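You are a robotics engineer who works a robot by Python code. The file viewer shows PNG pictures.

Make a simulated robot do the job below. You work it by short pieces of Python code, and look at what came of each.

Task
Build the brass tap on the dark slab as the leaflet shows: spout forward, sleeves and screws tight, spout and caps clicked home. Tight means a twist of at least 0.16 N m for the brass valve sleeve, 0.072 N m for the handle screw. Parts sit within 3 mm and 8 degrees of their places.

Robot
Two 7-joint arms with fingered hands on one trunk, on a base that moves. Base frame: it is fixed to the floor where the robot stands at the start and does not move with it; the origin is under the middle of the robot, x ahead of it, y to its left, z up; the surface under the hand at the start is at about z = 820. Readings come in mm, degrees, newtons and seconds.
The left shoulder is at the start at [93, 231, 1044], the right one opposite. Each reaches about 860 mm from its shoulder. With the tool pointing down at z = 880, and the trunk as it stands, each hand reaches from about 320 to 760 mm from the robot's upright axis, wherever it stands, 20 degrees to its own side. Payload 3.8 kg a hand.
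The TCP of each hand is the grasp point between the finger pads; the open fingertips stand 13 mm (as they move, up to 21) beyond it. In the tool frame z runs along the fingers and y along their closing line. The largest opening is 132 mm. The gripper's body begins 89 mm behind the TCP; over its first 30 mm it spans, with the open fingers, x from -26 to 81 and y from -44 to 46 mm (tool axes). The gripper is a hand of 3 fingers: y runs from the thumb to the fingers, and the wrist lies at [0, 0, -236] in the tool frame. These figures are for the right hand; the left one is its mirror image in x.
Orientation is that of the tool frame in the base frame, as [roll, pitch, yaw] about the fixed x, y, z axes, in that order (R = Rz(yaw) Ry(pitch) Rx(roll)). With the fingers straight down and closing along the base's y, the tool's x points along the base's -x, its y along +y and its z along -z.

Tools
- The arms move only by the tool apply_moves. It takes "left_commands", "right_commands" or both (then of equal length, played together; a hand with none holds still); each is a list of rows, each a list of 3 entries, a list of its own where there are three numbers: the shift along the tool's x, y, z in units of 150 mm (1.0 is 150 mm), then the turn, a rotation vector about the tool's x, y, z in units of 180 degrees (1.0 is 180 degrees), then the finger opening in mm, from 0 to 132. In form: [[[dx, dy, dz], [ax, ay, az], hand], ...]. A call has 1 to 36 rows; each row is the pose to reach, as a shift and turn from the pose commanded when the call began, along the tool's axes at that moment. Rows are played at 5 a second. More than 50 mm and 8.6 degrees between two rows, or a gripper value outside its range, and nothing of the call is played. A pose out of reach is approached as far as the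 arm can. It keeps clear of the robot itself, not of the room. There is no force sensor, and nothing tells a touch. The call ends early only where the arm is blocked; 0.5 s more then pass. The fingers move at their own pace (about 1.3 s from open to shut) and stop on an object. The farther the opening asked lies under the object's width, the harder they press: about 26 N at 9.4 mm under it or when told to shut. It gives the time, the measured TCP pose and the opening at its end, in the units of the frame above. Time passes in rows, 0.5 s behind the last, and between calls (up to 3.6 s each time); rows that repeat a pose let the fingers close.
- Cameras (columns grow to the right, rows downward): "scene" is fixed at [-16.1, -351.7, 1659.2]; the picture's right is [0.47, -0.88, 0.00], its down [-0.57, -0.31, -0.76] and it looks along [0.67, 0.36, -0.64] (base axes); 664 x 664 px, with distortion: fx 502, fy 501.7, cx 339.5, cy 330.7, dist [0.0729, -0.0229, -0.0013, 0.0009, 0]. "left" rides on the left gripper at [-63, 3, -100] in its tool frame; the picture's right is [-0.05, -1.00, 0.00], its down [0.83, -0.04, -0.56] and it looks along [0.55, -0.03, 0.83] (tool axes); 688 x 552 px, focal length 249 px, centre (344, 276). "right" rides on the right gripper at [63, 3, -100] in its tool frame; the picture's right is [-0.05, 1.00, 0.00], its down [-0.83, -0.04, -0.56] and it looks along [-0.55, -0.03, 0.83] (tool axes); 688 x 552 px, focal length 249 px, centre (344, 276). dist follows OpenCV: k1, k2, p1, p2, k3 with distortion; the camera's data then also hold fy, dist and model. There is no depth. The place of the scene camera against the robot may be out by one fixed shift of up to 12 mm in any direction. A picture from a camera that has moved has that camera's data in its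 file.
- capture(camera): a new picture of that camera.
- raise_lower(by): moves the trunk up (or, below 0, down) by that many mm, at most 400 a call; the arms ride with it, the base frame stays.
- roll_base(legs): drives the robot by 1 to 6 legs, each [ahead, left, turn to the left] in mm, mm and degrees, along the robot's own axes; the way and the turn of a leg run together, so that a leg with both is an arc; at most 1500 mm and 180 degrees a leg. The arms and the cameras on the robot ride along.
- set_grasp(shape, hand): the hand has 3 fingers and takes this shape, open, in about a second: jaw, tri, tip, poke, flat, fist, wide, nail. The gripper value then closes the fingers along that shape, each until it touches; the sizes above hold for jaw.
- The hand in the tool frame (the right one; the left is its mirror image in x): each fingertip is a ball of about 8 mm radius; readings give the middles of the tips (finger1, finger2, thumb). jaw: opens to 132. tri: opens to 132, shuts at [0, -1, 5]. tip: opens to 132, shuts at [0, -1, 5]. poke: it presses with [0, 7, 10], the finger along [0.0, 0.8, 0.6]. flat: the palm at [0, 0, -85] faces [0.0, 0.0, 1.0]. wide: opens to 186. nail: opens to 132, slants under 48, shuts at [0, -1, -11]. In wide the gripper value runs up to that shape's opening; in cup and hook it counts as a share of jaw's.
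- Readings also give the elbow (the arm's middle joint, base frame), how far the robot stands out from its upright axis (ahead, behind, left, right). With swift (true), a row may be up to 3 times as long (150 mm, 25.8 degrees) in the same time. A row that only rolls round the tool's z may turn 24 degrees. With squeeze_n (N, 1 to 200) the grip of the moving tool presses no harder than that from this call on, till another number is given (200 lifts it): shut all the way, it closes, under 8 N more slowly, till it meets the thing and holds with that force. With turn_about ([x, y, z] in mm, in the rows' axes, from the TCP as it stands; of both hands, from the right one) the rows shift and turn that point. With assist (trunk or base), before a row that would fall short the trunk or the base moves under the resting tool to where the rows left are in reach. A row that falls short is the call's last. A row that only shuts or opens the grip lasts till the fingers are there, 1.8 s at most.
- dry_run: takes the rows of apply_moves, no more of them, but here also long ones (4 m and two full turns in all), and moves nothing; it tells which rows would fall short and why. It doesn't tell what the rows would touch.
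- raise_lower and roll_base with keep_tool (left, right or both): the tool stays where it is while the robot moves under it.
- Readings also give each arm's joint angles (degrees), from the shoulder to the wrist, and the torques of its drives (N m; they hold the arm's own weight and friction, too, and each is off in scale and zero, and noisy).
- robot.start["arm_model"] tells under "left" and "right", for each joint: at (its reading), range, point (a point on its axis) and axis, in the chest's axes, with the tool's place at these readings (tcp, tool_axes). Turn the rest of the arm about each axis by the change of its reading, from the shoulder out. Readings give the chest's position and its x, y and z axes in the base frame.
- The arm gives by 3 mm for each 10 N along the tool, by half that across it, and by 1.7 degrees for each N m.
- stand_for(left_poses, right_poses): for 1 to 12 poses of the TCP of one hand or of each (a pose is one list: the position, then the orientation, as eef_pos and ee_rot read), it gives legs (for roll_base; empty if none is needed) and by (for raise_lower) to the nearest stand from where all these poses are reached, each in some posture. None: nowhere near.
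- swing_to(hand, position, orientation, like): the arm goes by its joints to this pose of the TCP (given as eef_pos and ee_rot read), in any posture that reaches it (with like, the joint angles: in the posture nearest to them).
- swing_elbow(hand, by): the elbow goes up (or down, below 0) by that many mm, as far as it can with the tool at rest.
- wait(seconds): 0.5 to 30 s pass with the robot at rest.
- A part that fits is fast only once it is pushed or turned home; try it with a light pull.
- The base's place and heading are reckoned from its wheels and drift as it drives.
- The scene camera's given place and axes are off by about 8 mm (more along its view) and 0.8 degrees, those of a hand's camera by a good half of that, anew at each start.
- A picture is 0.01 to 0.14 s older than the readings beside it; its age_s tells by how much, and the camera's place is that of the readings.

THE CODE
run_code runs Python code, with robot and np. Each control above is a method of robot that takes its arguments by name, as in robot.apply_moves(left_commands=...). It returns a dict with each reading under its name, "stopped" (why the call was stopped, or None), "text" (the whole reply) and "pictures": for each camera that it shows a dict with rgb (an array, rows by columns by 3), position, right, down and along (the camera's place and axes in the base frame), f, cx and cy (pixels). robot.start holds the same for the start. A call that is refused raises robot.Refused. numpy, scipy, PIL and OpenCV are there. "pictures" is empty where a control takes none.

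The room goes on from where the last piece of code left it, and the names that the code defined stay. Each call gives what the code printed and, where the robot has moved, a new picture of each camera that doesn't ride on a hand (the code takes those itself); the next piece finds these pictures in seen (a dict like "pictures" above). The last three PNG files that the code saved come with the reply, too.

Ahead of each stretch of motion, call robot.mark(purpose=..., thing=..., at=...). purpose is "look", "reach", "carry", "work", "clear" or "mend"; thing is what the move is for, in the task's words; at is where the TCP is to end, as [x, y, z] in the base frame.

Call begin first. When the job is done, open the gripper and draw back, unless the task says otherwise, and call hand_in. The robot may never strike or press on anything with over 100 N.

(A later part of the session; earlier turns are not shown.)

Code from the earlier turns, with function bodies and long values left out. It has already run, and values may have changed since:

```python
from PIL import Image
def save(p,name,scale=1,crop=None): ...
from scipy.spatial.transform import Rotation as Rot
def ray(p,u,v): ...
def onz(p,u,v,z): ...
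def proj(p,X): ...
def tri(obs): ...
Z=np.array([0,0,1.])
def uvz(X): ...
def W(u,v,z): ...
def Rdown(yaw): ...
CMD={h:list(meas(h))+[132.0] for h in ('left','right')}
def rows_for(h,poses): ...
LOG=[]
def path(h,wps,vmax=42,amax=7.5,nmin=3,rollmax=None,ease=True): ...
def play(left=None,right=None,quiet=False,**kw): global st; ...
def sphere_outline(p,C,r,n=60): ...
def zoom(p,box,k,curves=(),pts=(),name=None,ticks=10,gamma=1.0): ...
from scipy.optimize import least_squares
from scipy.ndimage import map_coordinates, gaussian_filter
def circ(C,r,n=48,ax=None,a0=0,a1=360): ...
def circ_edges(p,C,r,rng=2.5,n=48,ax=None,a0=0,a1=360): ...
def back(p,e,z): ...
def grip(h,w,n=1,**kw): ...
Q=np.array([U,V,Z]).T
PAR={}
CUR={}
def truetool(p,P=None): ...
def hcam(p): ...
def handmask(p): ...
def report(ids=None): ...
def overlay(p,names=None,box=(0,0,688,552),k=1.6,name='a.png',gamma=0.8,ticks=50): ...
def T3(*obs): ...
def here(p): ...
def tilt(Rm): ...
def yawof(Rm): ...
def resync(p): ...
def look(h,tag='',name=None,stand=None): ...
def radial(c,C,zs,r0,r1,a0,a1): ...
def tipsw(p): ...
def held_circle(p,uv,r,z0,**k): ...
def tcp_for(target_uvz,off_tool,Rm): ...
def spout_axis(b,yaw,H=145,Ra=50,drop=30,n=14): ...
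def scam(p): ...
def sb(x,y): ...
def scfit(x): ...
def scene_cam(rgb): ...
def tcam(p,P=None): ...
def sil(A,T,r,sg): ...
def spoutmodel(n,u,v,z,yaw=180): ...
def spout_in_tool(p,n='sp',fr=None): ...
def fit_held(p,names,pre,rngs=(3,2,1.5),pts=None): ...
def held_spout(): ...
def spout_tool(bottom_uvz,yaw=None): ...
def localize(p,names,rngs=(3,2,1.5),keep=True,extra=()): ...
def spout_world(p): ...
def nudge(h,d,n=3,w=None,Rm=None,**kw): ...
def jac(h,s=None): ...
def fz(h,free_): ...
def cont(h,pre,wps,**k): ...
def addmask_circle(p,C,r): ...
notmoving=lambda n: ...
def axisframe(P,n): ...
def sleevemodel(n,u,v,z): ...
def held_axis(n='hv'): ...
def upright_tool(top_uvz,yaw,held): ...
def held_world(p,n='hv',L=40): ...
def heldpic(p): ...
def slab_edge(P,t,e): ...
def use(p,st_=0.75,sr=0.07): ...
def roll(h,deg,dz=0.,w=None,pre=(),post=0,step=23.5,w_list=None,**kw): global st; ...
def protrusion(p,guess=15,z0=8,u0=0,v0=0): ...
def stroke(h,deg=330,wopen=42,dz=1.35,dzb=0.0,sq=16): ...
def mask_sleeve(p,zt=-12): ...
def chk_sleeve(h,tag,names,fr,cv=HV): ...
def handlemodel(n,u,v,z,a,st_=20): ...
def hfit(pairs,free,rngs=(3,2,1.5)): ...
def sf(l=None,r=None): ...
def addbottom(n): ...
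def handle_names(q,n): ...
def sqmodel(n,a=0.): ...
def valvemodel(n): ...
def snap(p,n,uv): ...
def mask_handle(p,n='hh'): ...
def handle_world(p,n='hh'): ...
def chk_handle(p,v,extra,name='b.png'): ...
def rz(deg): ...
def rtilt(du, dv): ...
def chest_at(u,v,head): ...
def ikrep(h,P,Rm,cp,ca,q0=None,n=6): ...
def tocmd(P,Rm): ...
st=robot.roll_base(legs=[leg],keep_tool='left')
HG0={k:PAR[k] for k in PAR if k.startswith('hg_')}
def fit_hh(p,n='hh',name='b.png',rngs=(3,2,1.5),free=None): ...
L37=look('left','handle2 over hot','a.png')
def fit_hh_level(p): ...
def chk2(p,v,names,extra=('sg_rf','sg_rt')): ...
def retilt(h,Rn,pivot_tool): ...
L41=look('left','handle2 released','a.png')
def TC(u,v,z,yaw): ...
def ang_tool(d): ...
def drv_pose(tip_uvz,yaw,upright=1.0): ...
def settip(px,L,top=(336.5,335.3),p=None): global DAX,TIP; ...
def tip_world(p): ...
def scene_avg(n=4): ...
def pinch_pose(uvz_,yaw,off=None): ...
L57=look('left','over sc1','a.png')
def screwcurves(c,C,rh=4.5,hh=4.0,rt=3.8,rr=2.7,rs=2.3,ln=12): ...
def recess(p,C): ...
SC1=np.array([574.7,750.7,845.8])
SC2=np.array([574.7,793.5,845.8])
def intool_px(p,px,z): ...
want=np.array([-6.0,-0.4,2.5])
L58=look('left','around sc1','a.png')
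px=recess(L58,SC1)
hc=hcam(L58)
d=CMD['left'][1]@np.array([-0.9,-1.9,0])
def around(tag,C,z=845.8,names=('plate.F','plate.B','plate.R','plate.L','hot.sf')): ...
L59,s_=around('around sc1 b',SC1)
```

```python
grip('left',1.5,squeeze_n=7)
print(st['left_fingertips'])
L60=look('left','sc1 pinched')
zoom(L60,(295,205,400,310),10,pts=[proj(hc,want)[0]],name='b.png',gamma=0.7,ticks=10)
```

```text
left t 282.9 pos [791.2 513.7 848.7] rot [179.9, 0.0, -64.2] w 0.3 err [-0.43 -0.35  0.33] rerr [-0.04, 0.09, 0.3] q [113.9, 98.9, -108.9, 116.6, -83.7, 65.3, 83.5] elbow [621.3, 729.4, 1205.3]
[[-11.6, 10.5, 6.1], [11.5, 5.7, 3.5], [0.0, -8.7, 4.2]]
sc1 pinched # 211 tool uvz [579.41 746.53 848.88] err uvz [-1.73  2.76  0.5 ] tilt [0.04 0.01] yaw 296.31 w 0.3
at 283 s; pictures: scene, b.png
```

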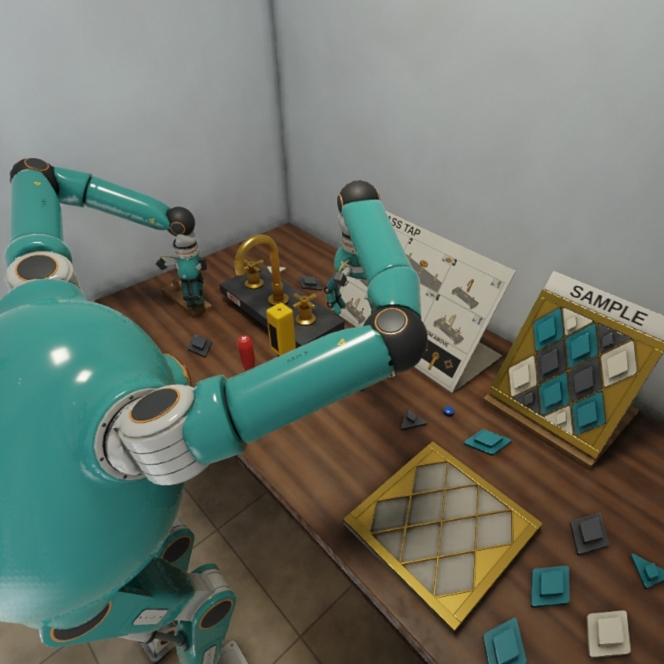

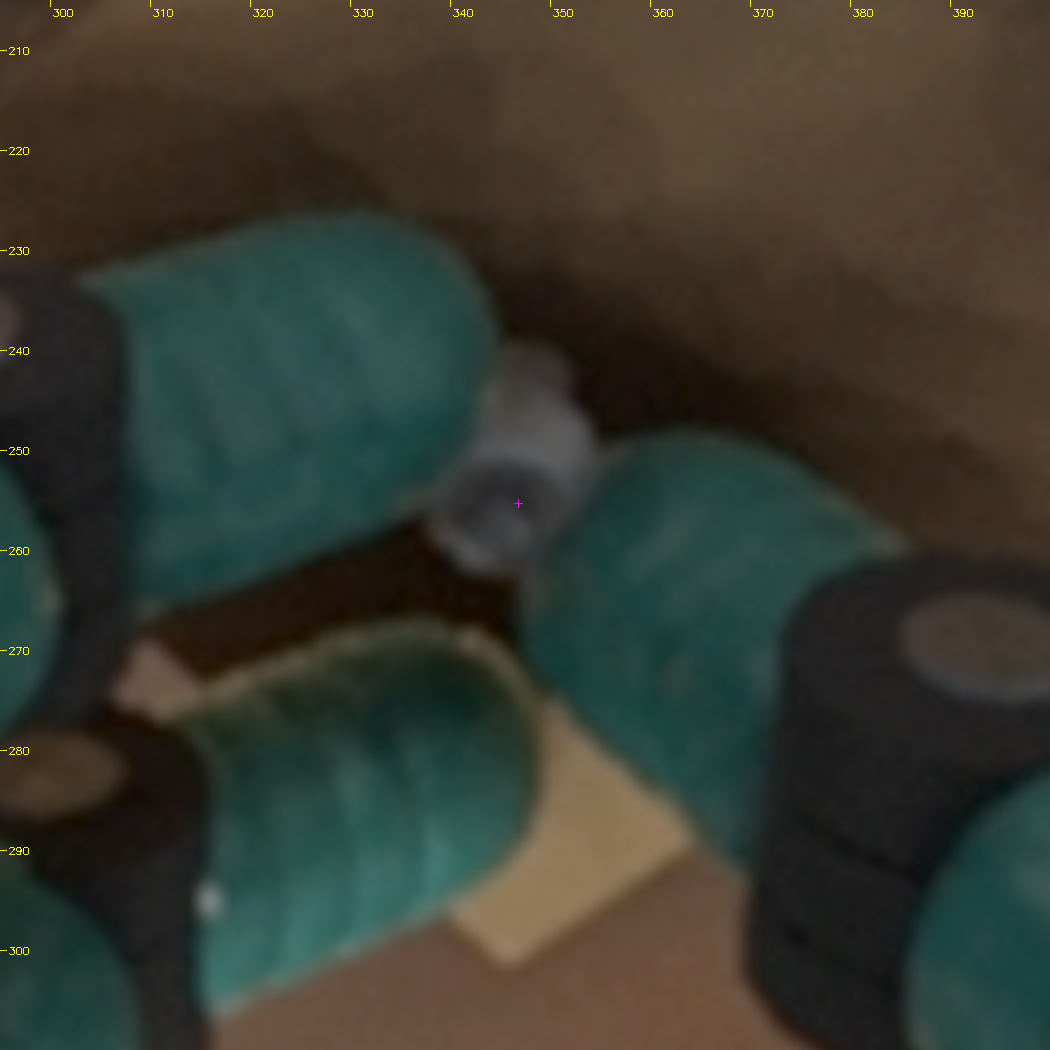

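```python
robot.mark(purpose='carry',thing='first handle screw to the hot handle',at=[float(x) for x in W(714.6,667.7,962)])
nudge('left',(0,0,6),n=3)
print(st['left_fingertips'])
L61=look('left','sc1 lifted 6')
zoom(L61,(295,205,400,310),10,pts=[proj(hc,want)[0]],name='b.png',gamma=0.7,ticks=10)
```

```text
left t 283.9 pos [791.4 513.5 855.2] rot [180.0, -0.1, -64.2] w 0.3 err [-0.23 -0.55  0.83] rerr [-0.09, -0.04, 0.3] q [114.3, 99.3, -108.4, 116.8, -83.3, 66.2, 83.3] elbow [618.7, 728.2, 1204.2]
[[-11.6, 10.5, 6.1], [11.9, 4.1, 3.3], [0.1, -7.8, 4.1]]
sc1 lifted 6 # 212 tool uvz [579.12 746.85 854.47] err uvz [-2.02  3.08  0.1 ] tilt [-0.02  0.07] yaw 296.38 w 0.3
at 284 s; pictures: scene, b.png
```

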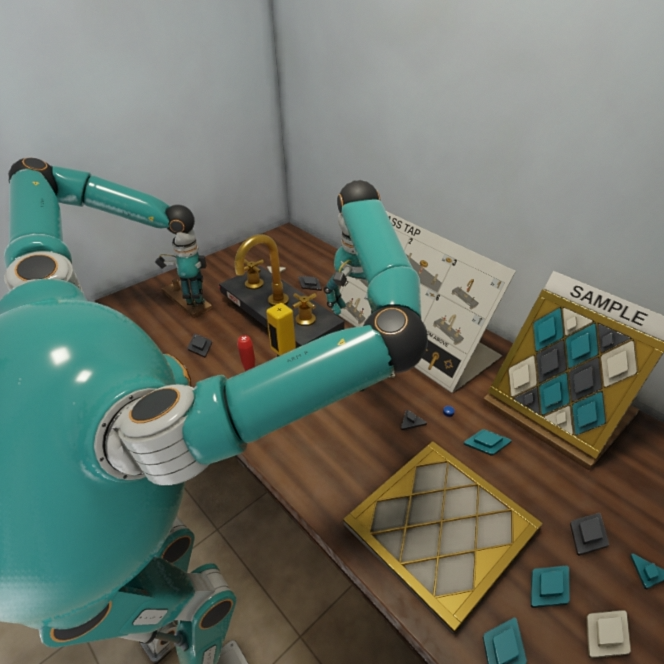

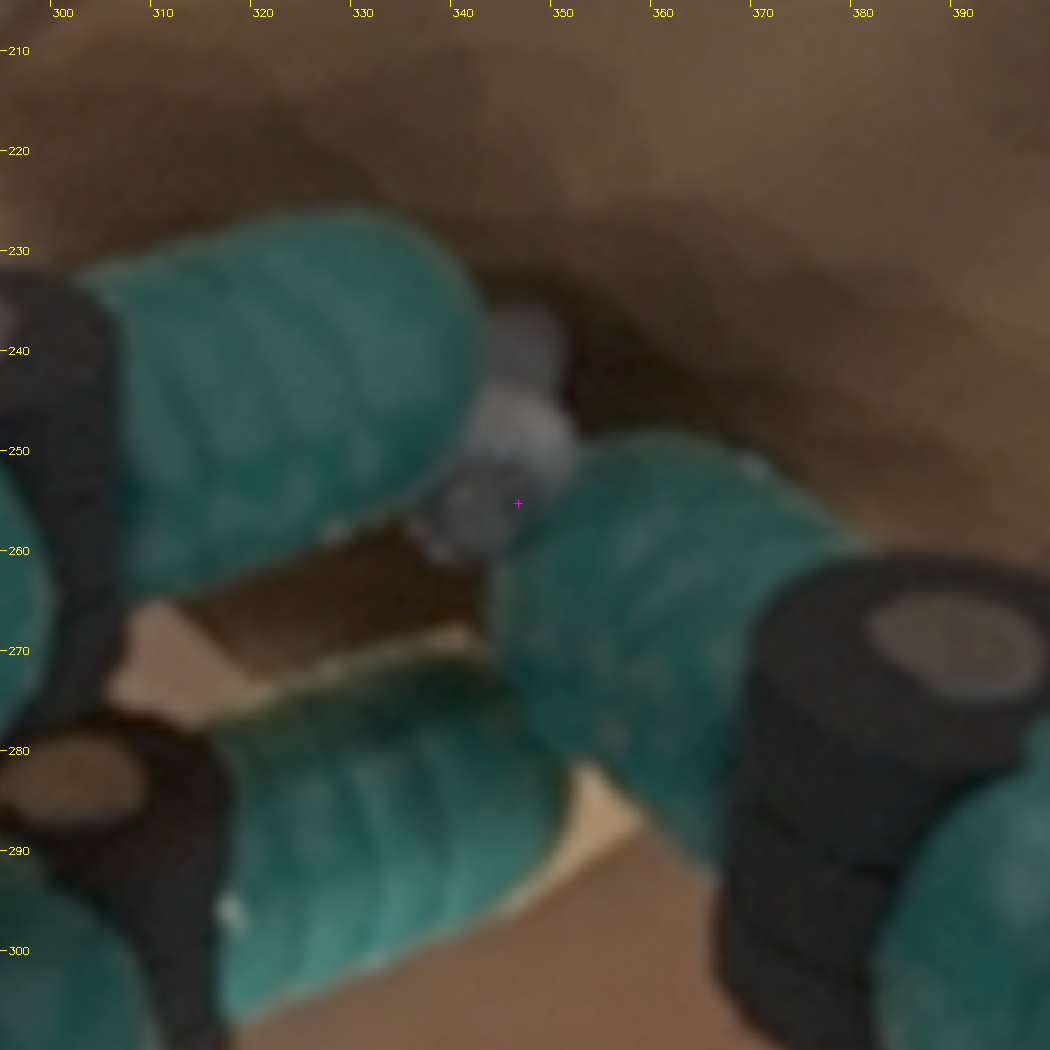

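```python
def avgpic(h,tag,n=4):
    p=look(h,tag);acc=[np.asarray(p['rgb']).astype(np.float32)]
    for k in range(n-1):
        r=robot.capture(camera=h);acc.append(np.asarray(r['pictures'][h]['rgb']).astype(np.float32))
    p['rgb']=np.mean(acc,0);p.pop('f32',None);return p
L62=avgpic('left','sc1 lifted 6 b');print(L62['tips'])
zoom(L62,(320,220,380,280),17,pts=[proj(hc,want)[0]],name='b.png',gamma=0.55,ticks=10)
print(proj(hc,[[-6,1.2,z] for z in (2.5,6.5,12,18,22,26)]))
```

```text
sc1 lifted 6 b # 213 tool uvz [579.12 746.85 854.47] err uvz [-2.02  3.08  0.1 ] tilt [-0.02  0.07] yaw 296.38 w 0.3
[[-11.6  10.5   6.1]
 [ 11.9   4.1   3.3]
 [  0.1  -7.8   4.1]]
[[343.57 255.15]
 [343.56 251.34]
 [343.56 246.42]
 [343.56 241.43]
 [343.56 238.3 ]
 [343.55 235.32]]
at 284 s; pictures: b.png
```

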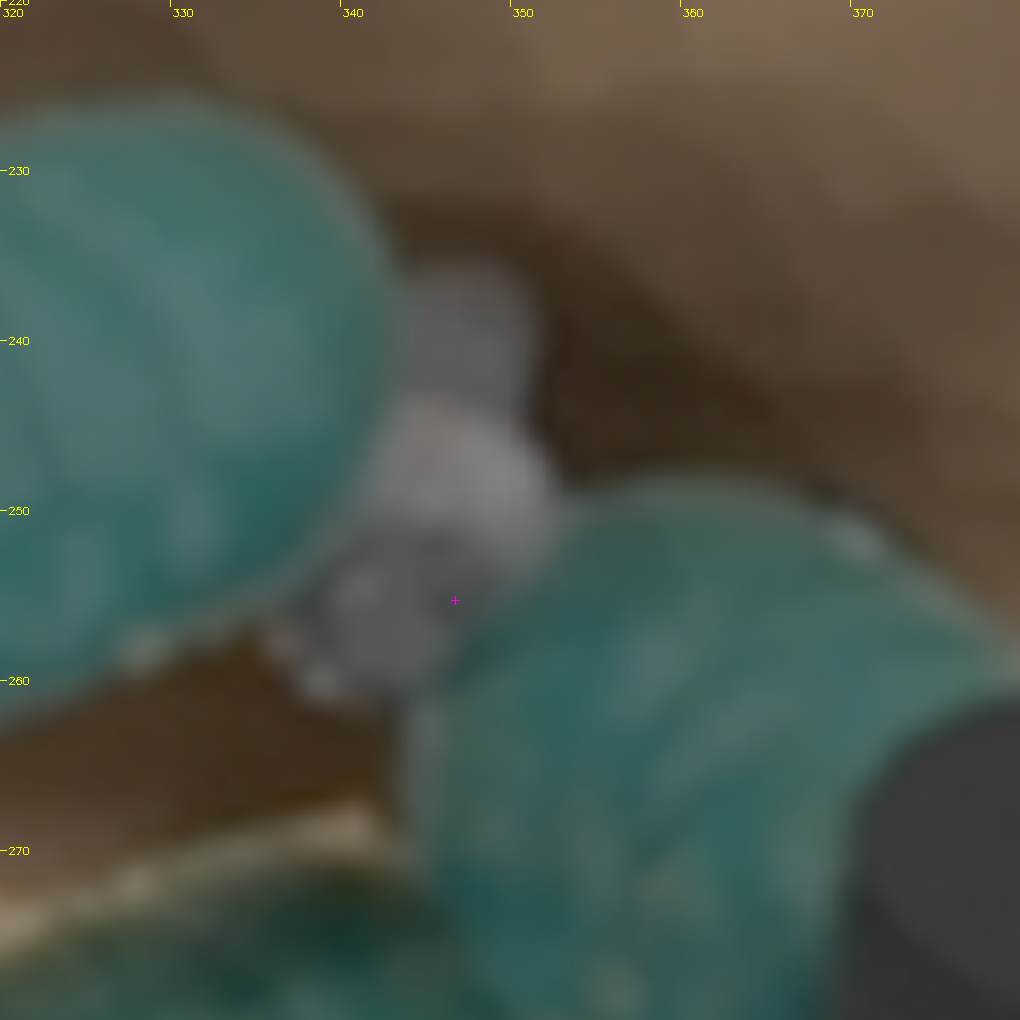

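```python
nudge('left',(0,0,16),n=5)
print(st['left_fingertips'])
L63=avgpic('left','sc1 out')
zoom(L63,(320,210,380,275),16,pts=[proj(hc,want)[0]],name='b.png',gamma=0.55,ticks=10)
sc=scene_avg();zoom(sc,(175,275,215,315),20,name='a.png',gamma=0.7)
```

```text
left t 285.2 pos [790.8 515.  871.6] rot [180.0, -0.1, -64.2] w 0.3 err [-0.83  0.95  1.23] rerr [-0.09, -0.04, 0.3] q [115.7, 100.5, -106.9, 117.1, -82.0, 68.9, 82.7] elbow [612.7, 733.1, 1211.4]
[[-11.6, 10.5, 6.1], [11.9, 4.1, 3.3], [0.1, -7.8, 4.1]]
sc1 out # 214 tool uvz [578.01 747.58 871.57] err uvz [-3.12  3.8   1.19] tilt [-0.    0.09] yaw 296.32 w 0.3
at 285 s; pictures: scene, b.png, a.png
```

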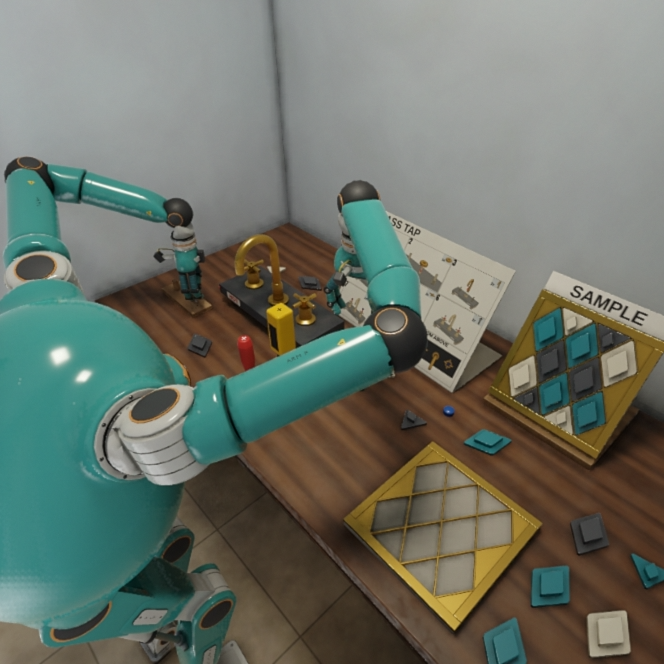

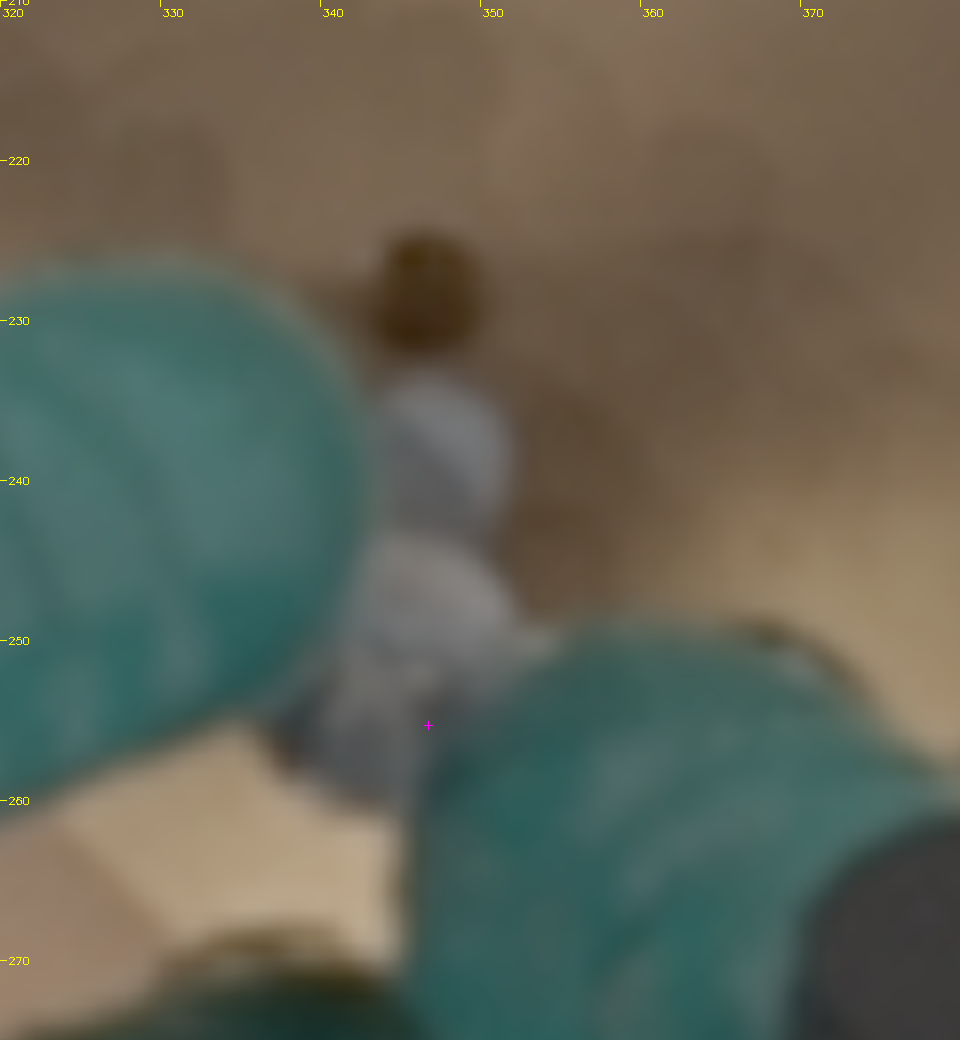

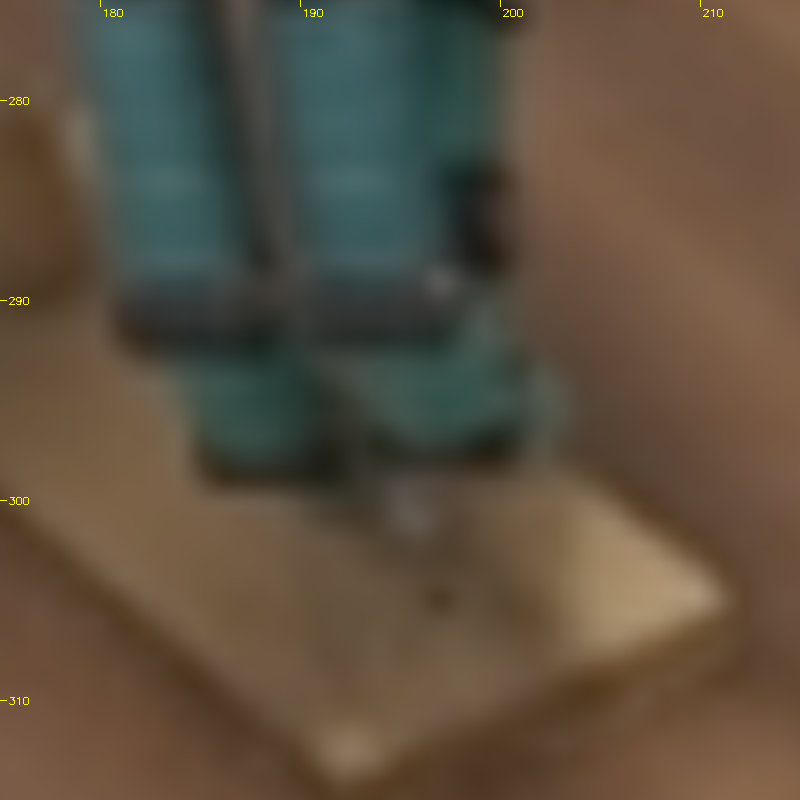

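```python
SH=onz(hc,343.3,255.2,2.7);STp=onz(hc,347.2,237.3,24.5);print(SH,STp)
def screw_pose(tip_uvz,yaw,SH,STp):
    ax=(SH-STp)/np.linalg.norm(SH-STp);R0_=Rdown(yaw);a=R0_@ax;cr=np.cross(a,Z);s_=np.linalg.norm(cr)
    Rt=Rot.from_rotvec(cr/max(s_,1e-9)*np.arcsin(s_)).as_matrix()@R0_
    return tocmd(Q@np.array(tip_uvz,float)-Rt@STp,Rt)
STp[0]=SH[0]   # lean along x not known yet
HC=np.array([PAR['cold_u'],PAR['cold_v'],947.3])
Pe,Re=screw_pose(HC+[0,0,11],296,SH,STp)
robot.mark(purpose='carry',thing='first handle screw to the cold handle',at=[float(x) for x in Pe-[0,0,22]])
lp=path('left',[(*TC(562,730,905,296),1.5),(*TC(515,610,965,296),1.5),(*TC(530,475,1000,296),1.5),(*TC(630,448,1003,296),1.5),(Pe+W(-10,0,10),Re,1.5),(Pe,Re,1.5)],vmax=28)
rp=path('right',[(*TC(716,282,968,251),104)],vmax=10,amax=4)
print(len(lp),len(rp));print(np.array([uvz(p[0]) for p in lp]).round().tolist())
r=robot.dry_run(left_commands=rows_for('left',lp),right_commands=rows_for('right',rp+[rp[-1]]*(len(lp)-len(rp))));print(r['text'])
```

```text
[-5.85  1.33  2.7 ] [-5.57 -0.92 24.5 ]
22 18
[[576.0, 740.0, 880.0], [568.0, 731.0, 898.0], [557.0, 718.0, 913.0], [546.0, 699.0, 926.0], [535.0, 677.0, 938.0], [525.0, 654.0, 948.0], [518.0, 629.0, 957.0], [515.0, 606.0, 965.0], [515.0, 582.0, 973.0], [516.0, 556.0, 982.0], [518.0, 528.0, 989.0], [522.0, 503.0, 995.0], [526.0, 480.0, 999.0], [534.0, 464.0, 1001.0], [555.0, 454.0, 1002.0], [584.0, 448.0, 1002.0], [614.0, 445.0, 1003.0], [641.0, 442.0, 1003.0], [667.0, 441.0, 1001.0], [693.0, 440.0, 997.0], [711.0, 440.0, 992.0], [719.0, 440.0, 983.0]]
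every row is in reach
left fingertips at the last pose, as now bent (base frame): [[809.0, 188.0, 979.0], [825.0, 169.0, 981.0], [830.0, 185.0, 979.0]]
right fingertips at the last pose, as now bent (base frame): [[725.0, 31.0, 964.0], [733.0, 53.0, 964.0], [801.0, 17.0, 965.0]]
at 285 s; pictures: scene
```

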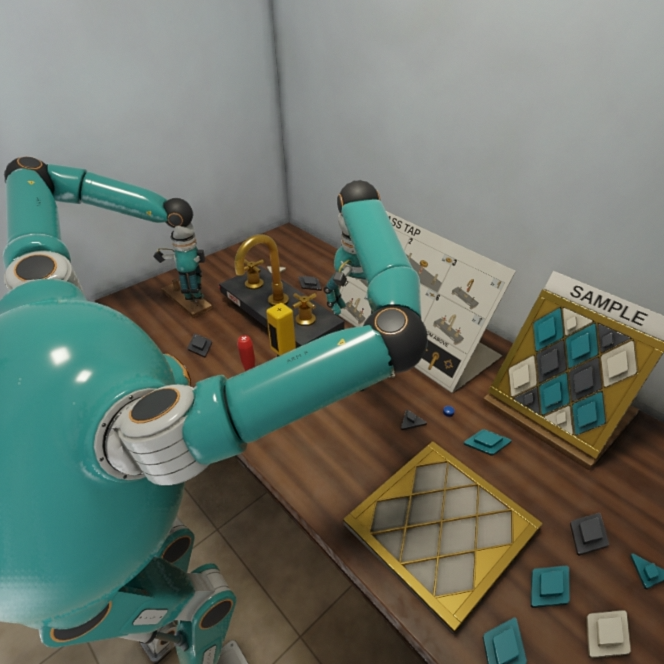

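```python
play(left=lp,right=rp)
print(st['left_fingertips'])
L64=avgpic('left','sc1 over cold');R39=avgpic('right','side view cold')
save(L64,'a.png',1.5);save(R39,'b.png',1.5)
zoom(L64,(310,195,385,280),12,name='c.png',gamma=0.6,ticks=10)
```

```text
left t 290.1 pos [823.5 181.2 983.8] rot [174.3, -0.3, -64.7] w 0.3 err [ 0.59 -1.09  1.03] rerr [-0.2, -0.28, -0.19] q [124.6, 48.2, -91.7, 75.4, -64.1, 84.7, 96.5] elbow [722.6, 468.8, 1232.3]
right t 290.1 pos [764.1  28.3 968.7] rot [179.8, -0.1, -109.5] w 103.8 err [-0.43 -1.17  0.7 ] rerr [-0.03, 0.22, 0.0] q [110.1, 44.3, -67.5, 79.5, 94.0, -98.2, -120.7] elbow [515.8, -134.9, 1163.0]
[[-11.9, 9.8, 6.1], [11.9, 3.3, 2.7], [0.1, -7.8, 4.1]]
sc1 over cold # 215 tool uvz [719.82 445.19 983.83] err uvz [1.09 4.92 1.07] tilt [3.87 4.16] yaw 295.89 w 0.3
side view cold # 216 tool uvz [716.48 282.2  969.91] err uvz [3.2  5.42 1.91] tilt [ 0.16 -0.02] yaw 250.92 w 103.8
at 290 s; pictures: scene, a.png, b.png, c.png
```

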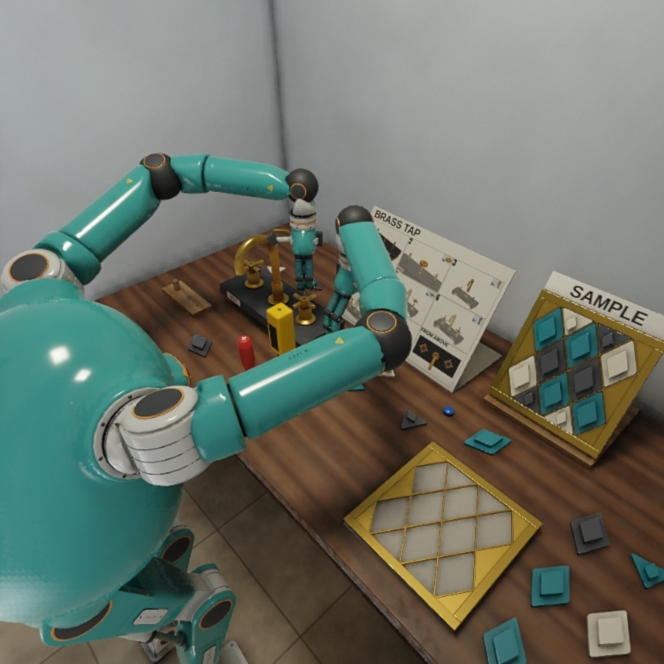

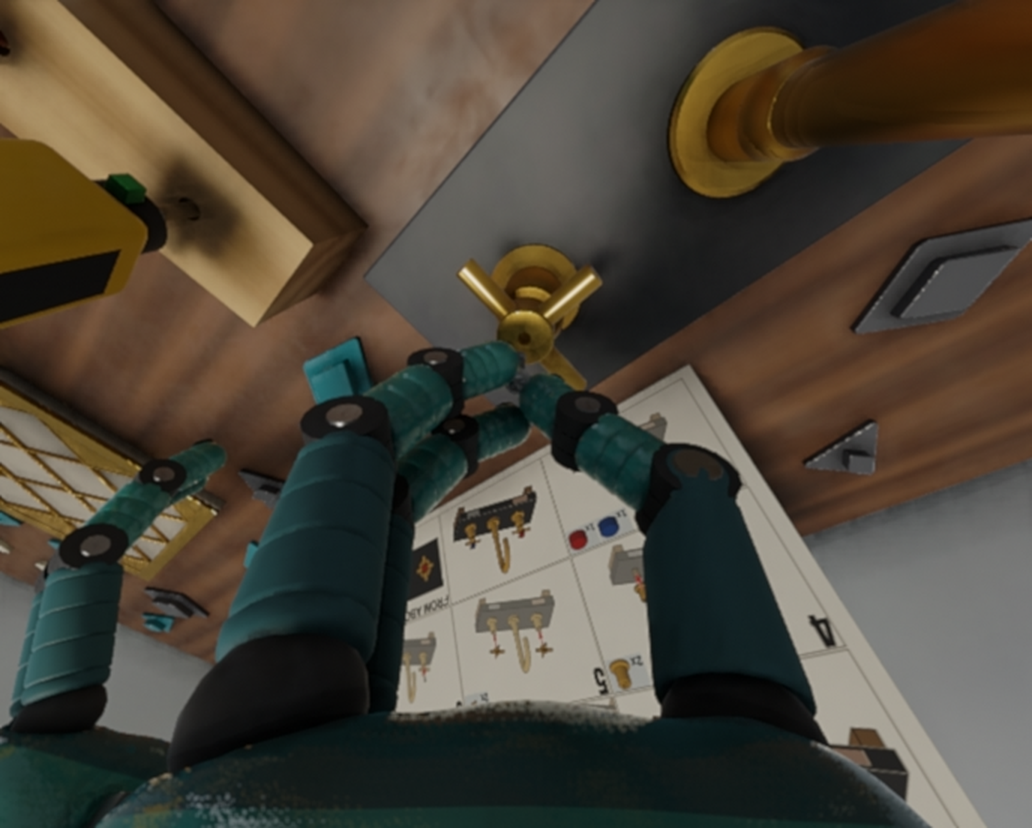

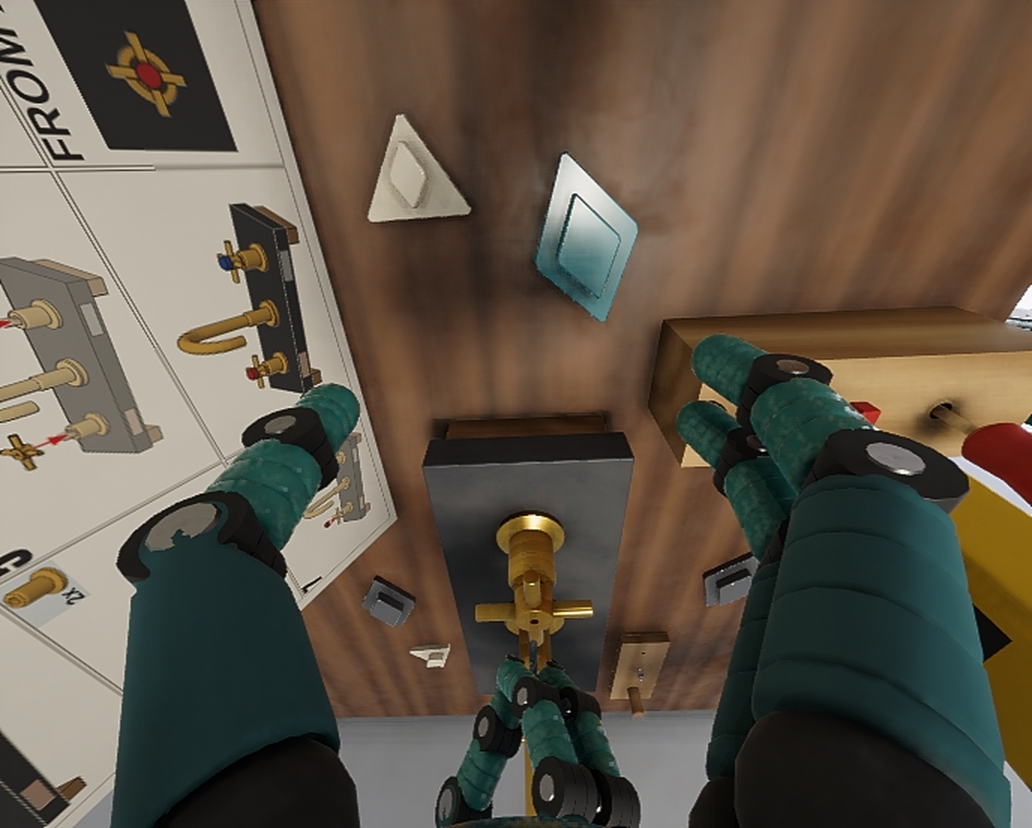

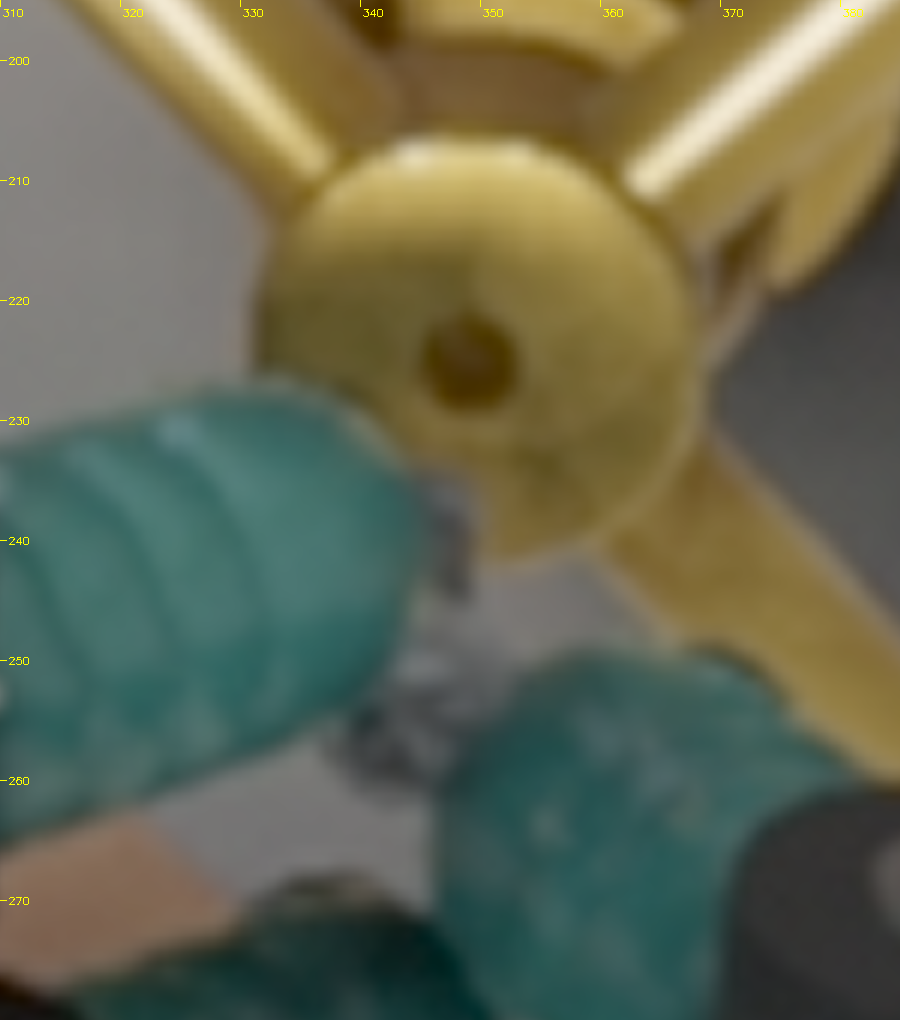

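```python
zoom(R39,(330,395,385,455),17,name='a.png',gamma=0.7,ticks=5)
```

```text
at 290 s; pictures: a.png
```

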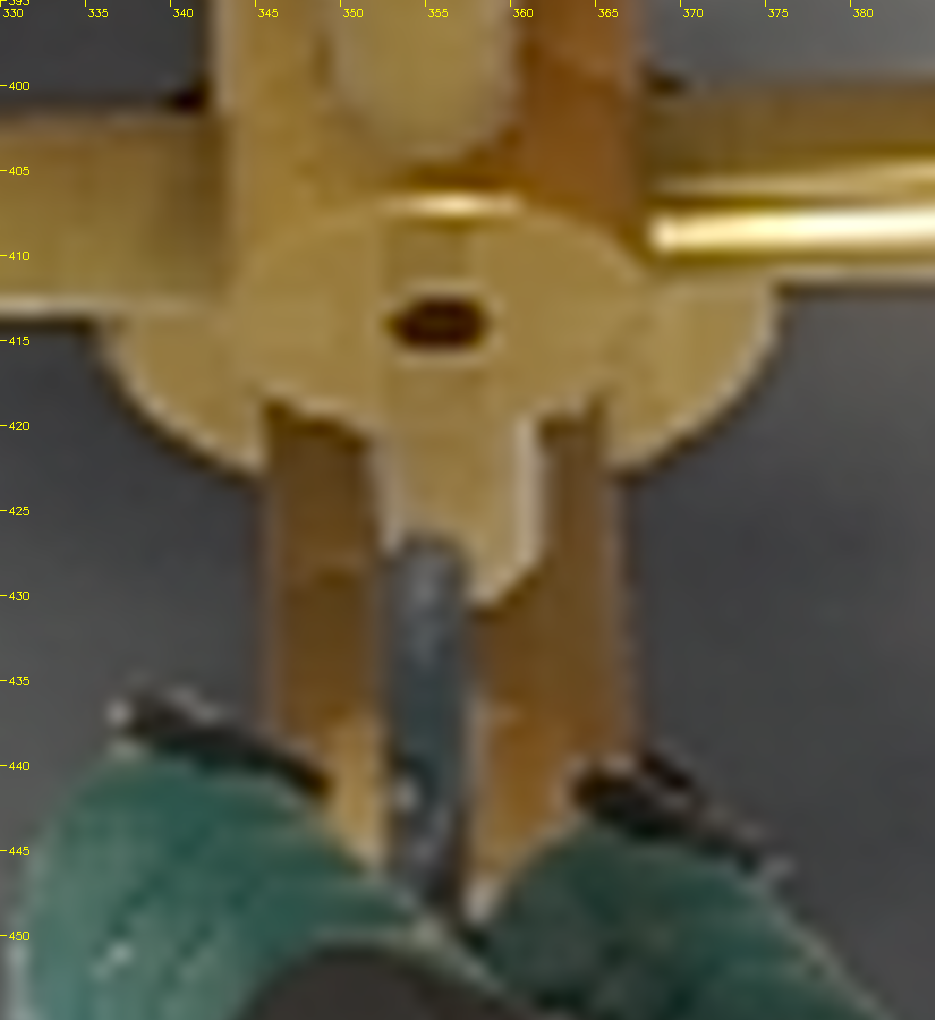

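```python
def snapcam(p,px,X):
    c=dict(tcam(p));o,w=ray(c,*px);X=np.array(X,float);d=(X-o)-((X-o)@w)*w;c['position']=c['position']+d;return c,d
def rel2(pl,hl,tl,pr,hr,tr,H):
    cl,dl=snapcam(pl,hl,H);cr,dr=snapcam(pr,hr,H)
    X,e=tri([(cl,*tl),(cr,*tr)]);print('shifts',dl,dr,'tip-hole',X-H,'miss',e);return X,cl,cr
print(T3((L64,(349.2,225.0)),(R39,(355.7,414.0))))
X,cl,cr=rel2(L64,(349.2,225.0),(346.3,237.0),R39,(355.7,414.0),(355.1,427.5),HC)
T,Rm=truetool(L64);dl=cl['position']-tcam(L64)['position']
print('tip in tool',Rm.T@(Q@(X-dl)-T))
print('vertical line in right view',proj(cr,[X,X+[0,0,18]]),'left',proj(cl,[X,X+[0,0,21]]))
```

```text
(array([714.17, 449.85, 947.21]), [1.1, 1.1])
shifts [ 1.49 -1.05  0.72] [-0.46 -0.36 -0.68] tip-hole [ 1.12 -1.99 12.47] miss [0.1, 0.1]
tip in tool [-5.66 -0.31 24.86]
vertical line in right view [[354.95 427.55]
 [355.85 451.46]] left [[346.14 236.83]
 [342.39 254.41]]
at 290 s; pictures: none, as the robot has not moved
```

```python
STp=np.array([-5.66,-0.31,24.86])
Rn=rtilt(-2.3,0)@CMD['left'][1]
d=retilt('left',Rn,STp)+[-1.1,2.0,-10.0];print(d)
nudge('left',d,n=7,Rm=Rn)
def both(tag,boxl=(320,210,375,270),boxr=(335,400,380,445)):
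    a=avgpic('left',tag);b=avgpic('right',tag)
    i1=zoom(a,boxl,13,gamma=0.6,ticks=5);i2=zoom(b,boxr,i1.shape[0]/(boxr[3]-boxr[1]),gamma=0.7,ticks=5)
    h_=min(i1.shape[0],i2.shape[0]);Image.fromarray(np.hstack([i1[:h_],i2[:h_]])).save('a.png');print(st['left_fingertips']);return a,b
L65,R40=both('sc1 at hole')
```

```text
[-2.1  2.  -9.8]
left t 291.7 pos [821.6 183.6 973.6] rot [175.9, -1.8, -64.8] w 0.3 err [ 0.02 -1.27  0.63] rerr [-0.11, -0.2, -0.27] q [124.2, 49.8, -92.3, 79.7, -66.4, 81.7, 98.8] elbow [724.9, 475.4, 1228.9]
sc1 at hole # 217 tool uvz [717.59 446.49 972.25] err uvz [ 0.96  4.22 -0.72] tilt [1.64 4.14] yaw 295.73 w 0.3
sc1 at hole # 218 tool uvz [716.5  282.12 969.72] err uvz [3.22 5.35 1.72] tilt [ 0.18 -0.03] yaw 250.91 w 103.8
[[-11.9, 9.8, 6.1], [11.9, 3.3, 2.7], [0.1, -7.8, 4.1]]
at 292 s; pictures: scene, a.png
```

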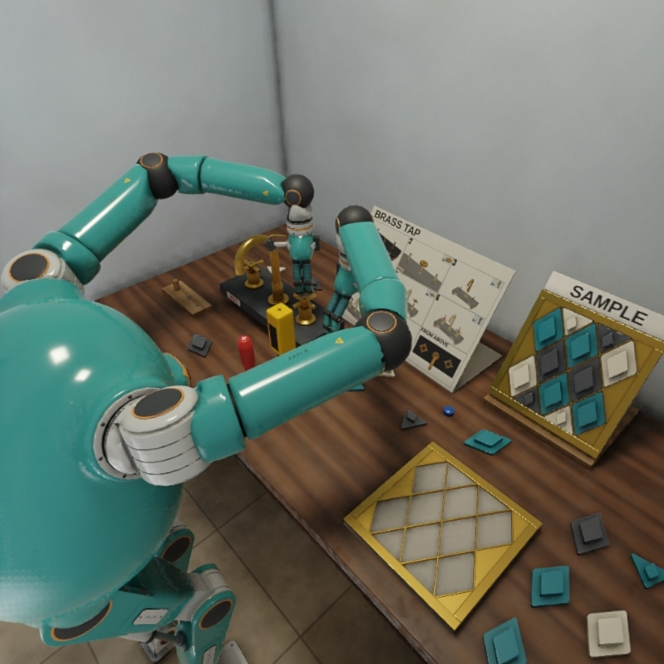

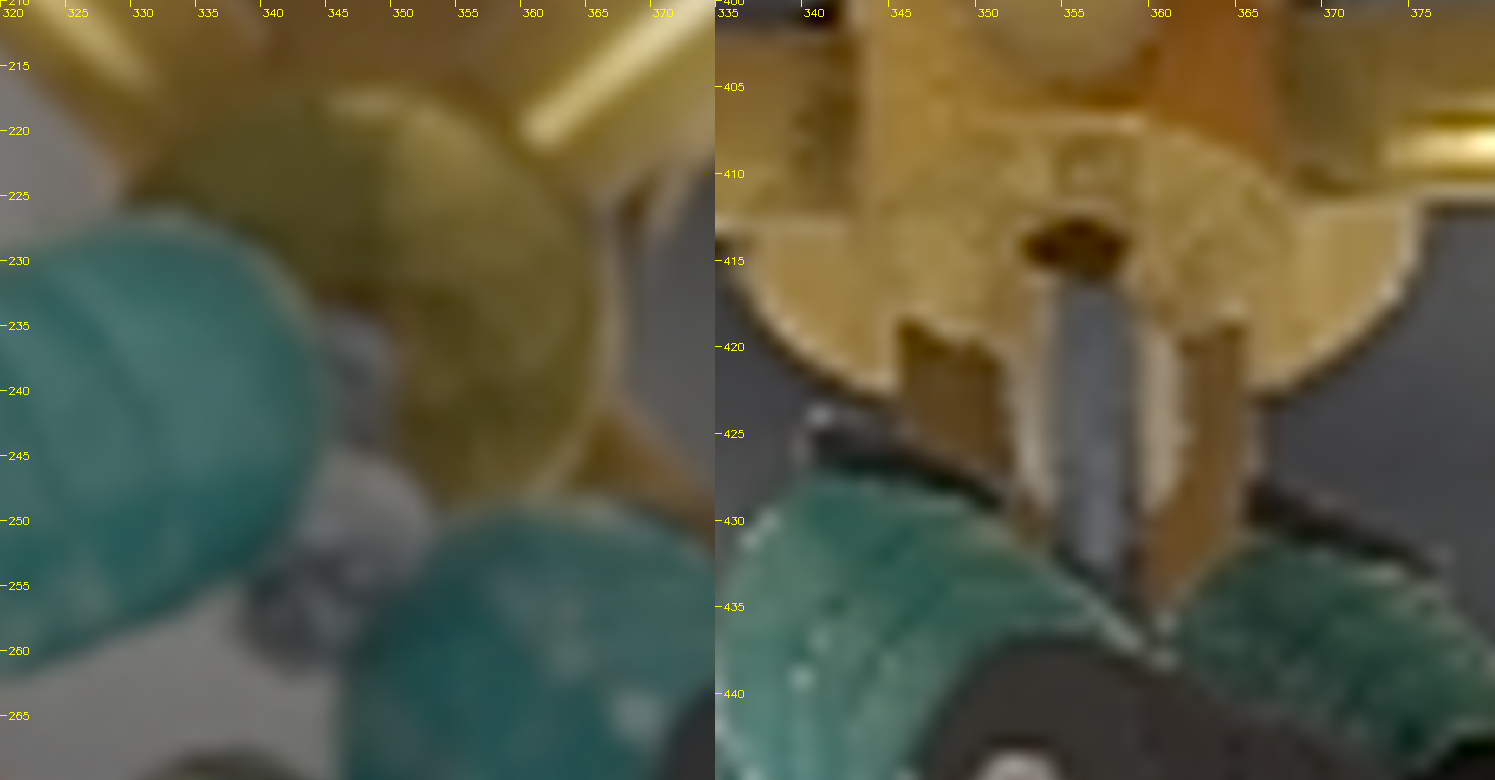

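```python
def hubfit(p,H,a0=0,a1=360,r=11.7,guess=None):
    c=tcam(p);C=np.array(H,float) if guess is None else onz(c,*guess,H[2])
    m=handmask(p)
    for rng in (3,2,1.5):
        e=circ_edges(c,C,r,rng,72)
        hc_=hcam(p);ok=np.ones(len(e),bool)
        for t in p['tips']: ok&=np.linalg.norm(e-proj(hc_,t)[0],axis=1)>20
        ok&=e[:,1]<proj(c,C)[0][1]+12
        X=back(c,e[ok],C[2])[:,:2]
        s=least_squares(lambda x:np.r_[np.linalg.norm(X-x[:2],axis=1)-x[2],2*(x[2]-11.7)],[C[0],C[1],r],loss='soft_l1',f_scale=0.2);C[:2]=s.x[:2];r=s.x[2]
    return proj(c,C)[0],round(r,2),int(ok.sum()),round(float(np.median(np.abs(s.fun))),2)
print(hubfit(L64,HC,guess=(349.2,225)))
hl=hubfit(L65,HC,guess=(346.7,235.5));print(hl)
X,cl,cr=rel2(L65,hl[0],(346.3,237.0),R40,(355.8,414.2),(356.8,417.3),HC)
```

```text
(array([349.18, 226.11]), 11.83, 36, 0.19)
(array([345.79, 235.91]), 11.59, 19, 0.17)
shifts [ 1.95 -0.34  0.76] [-0.41 -0.35 -0.67] tip-hole [-0.46  0.7   2.51] miss [0.3, 0.3]
at 292 s; pictures: none, as the robot has not moved
```

```python
X,cl,cr=rel2(L65,(345.8,234.9),(346.3,237.0),R40,(355.8,414.2),(356.8,417.3),HC)
nudge('left',(0.75,-0.3,-1.6),n=5)
L66,R41=both('sc1 at hole b')
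print(hubfit(L66,HC,guess=(346.3,237)))
```

```text
shifts [ 2.34 -0.68  1.  ] [-0.41 -0.35 -0.67] tip-hole [-0.27  0.36  2.75] miss [0.5, 0.5]
left t 292.7 pos [823.7 183.7 972. ] rot [175.8, -1.8, -64.6] w 0.3 err [ 1.51 -0.64  0.63] rerr [-0.16, -0.11, -0.07] q [124.1, 49.8, -92.3, 79.6, -66.4, 81.6, 98.6] elbow [725.6, 471.5, 1231.9]
sc1 at hole b # 219 tool uvz [718.85 446.96 971.99] err uvz [1.47 4.98 0.63] tilt [1.59 4.06] yaw 295.96 w 0.3
sc1 at hole b # 220 tool uvz [716.38 282.18 969.82] err uvz [3.1  5.4  1.82] tilt [ 0.17 -0.03] yaw 250.92 w 103.8
[[-11.9, 9.8, 6.1], [11.9, 3.3, 2.7], [0.1, -7.8, 4.1]]
(array([346.2 , 235.07]), 10.49, 32, 0.24)
at 293 s; pictures: scene, a.png
```

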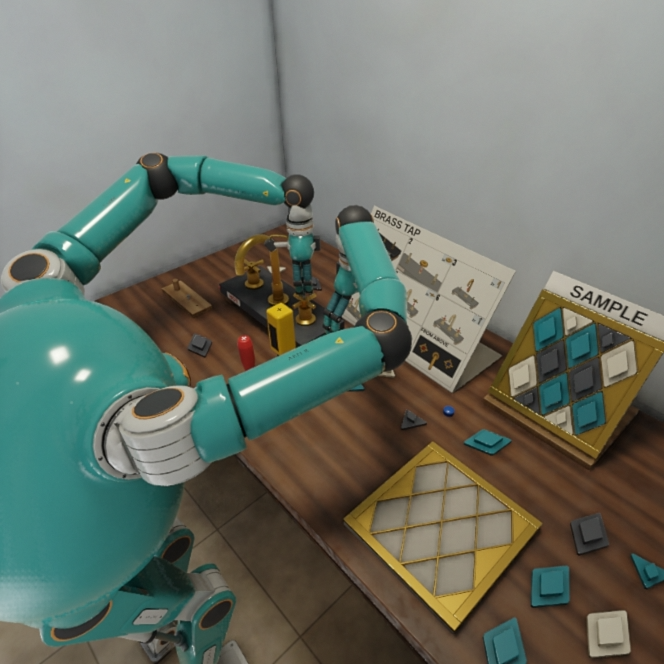

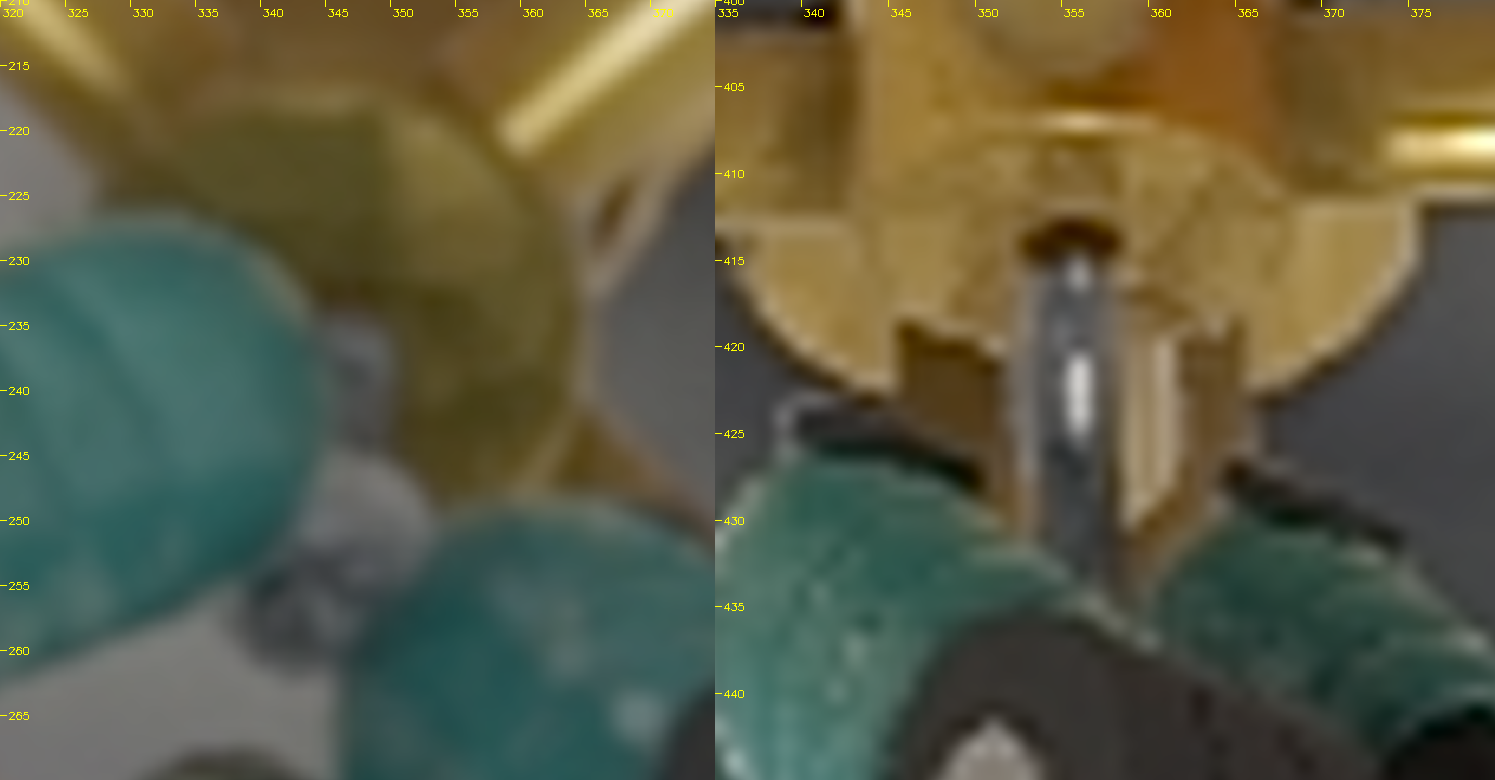

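```python
PAR.update(HG0)
HCN=handlemodel('hc',HC[0],HC[1],HC[2],-0.3,0.01)
def hole_px(p,n,v,extra=('slab.F','slab.R','slab.B')):
    c=tcam(p);ctr=proj(c,[PAR[n+'_u'],PAR[n+'_v'],PAR[n+'_z']])[0];names=[]
    for k in range(4):
        m=proj(c,CUR[f'{n}.s{k}a'](PAR,np.array([0.5])))[0]
        if m[1]<ctr[1]-8: names+=[f'{n}.s{k}a',f'{n}.s{k}b']
    localize(p,names+[v+'.sf']+list(extra),rngs=(4,3,2,1.5),keep=False)
    return proj(tcam(p),[PAR[n+'_u'],PAR[n+'_v'],PAR[n+'_z']])[0],names
for p in (L64,L65,L66): print(hole_px(p,'hc','cold')[0])
overlay(L66,HCN+['cold.sf'],(285,160,410,275),8,'a.png',ticks=10,gamma=0.6)
```

```text
loc (92.5, 131, 2) [ 0.46 -1.37 -0.97 -0.11  0.08  0.09] hc.s1b:0.18/0.63(4) hc.s2a:1.16/1.16(10) hc.s2b:-0.41/0.41(7) cold.sf:0.38/0.44(34) slab.F:0.02/0.06(25) slab.R:-0.06/0.12(17) slab.B:0.14/0.14(34)
[349.88 226.67]
loc (70.9, 126, 1) [ 0.26 -0.66  0.62 -0.03  0.11  0.15] hc.s1b:-0.56/0.56(4) hc.s2a:0.09/0.34(12) hc.s2b:-0.26/0.32(7) cold.sf:0.54/0.66(33) slab.F:0.15/0.15(25) slab.R:0.02/0.07(14) slab.B:0.10/0.10(31)
[347.84 237.63]
loc (71.6, 128, 1) [ 0.08 -0.39 -0.08 -0.07  0.12  0.07] hc.s1b:-0.31/0.65(5) hc.s2a:0.13/0.33(11) hc.s2b:-0.35/0.38(6) cold.sf:0.52/0.57(34) slab.F:0.11/0.11(26) slab.R:-0.04/0.09(14) slab.B:0.11/0.11(32)
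[345.71 237.84]
at 293 s; pictures: a.png
```

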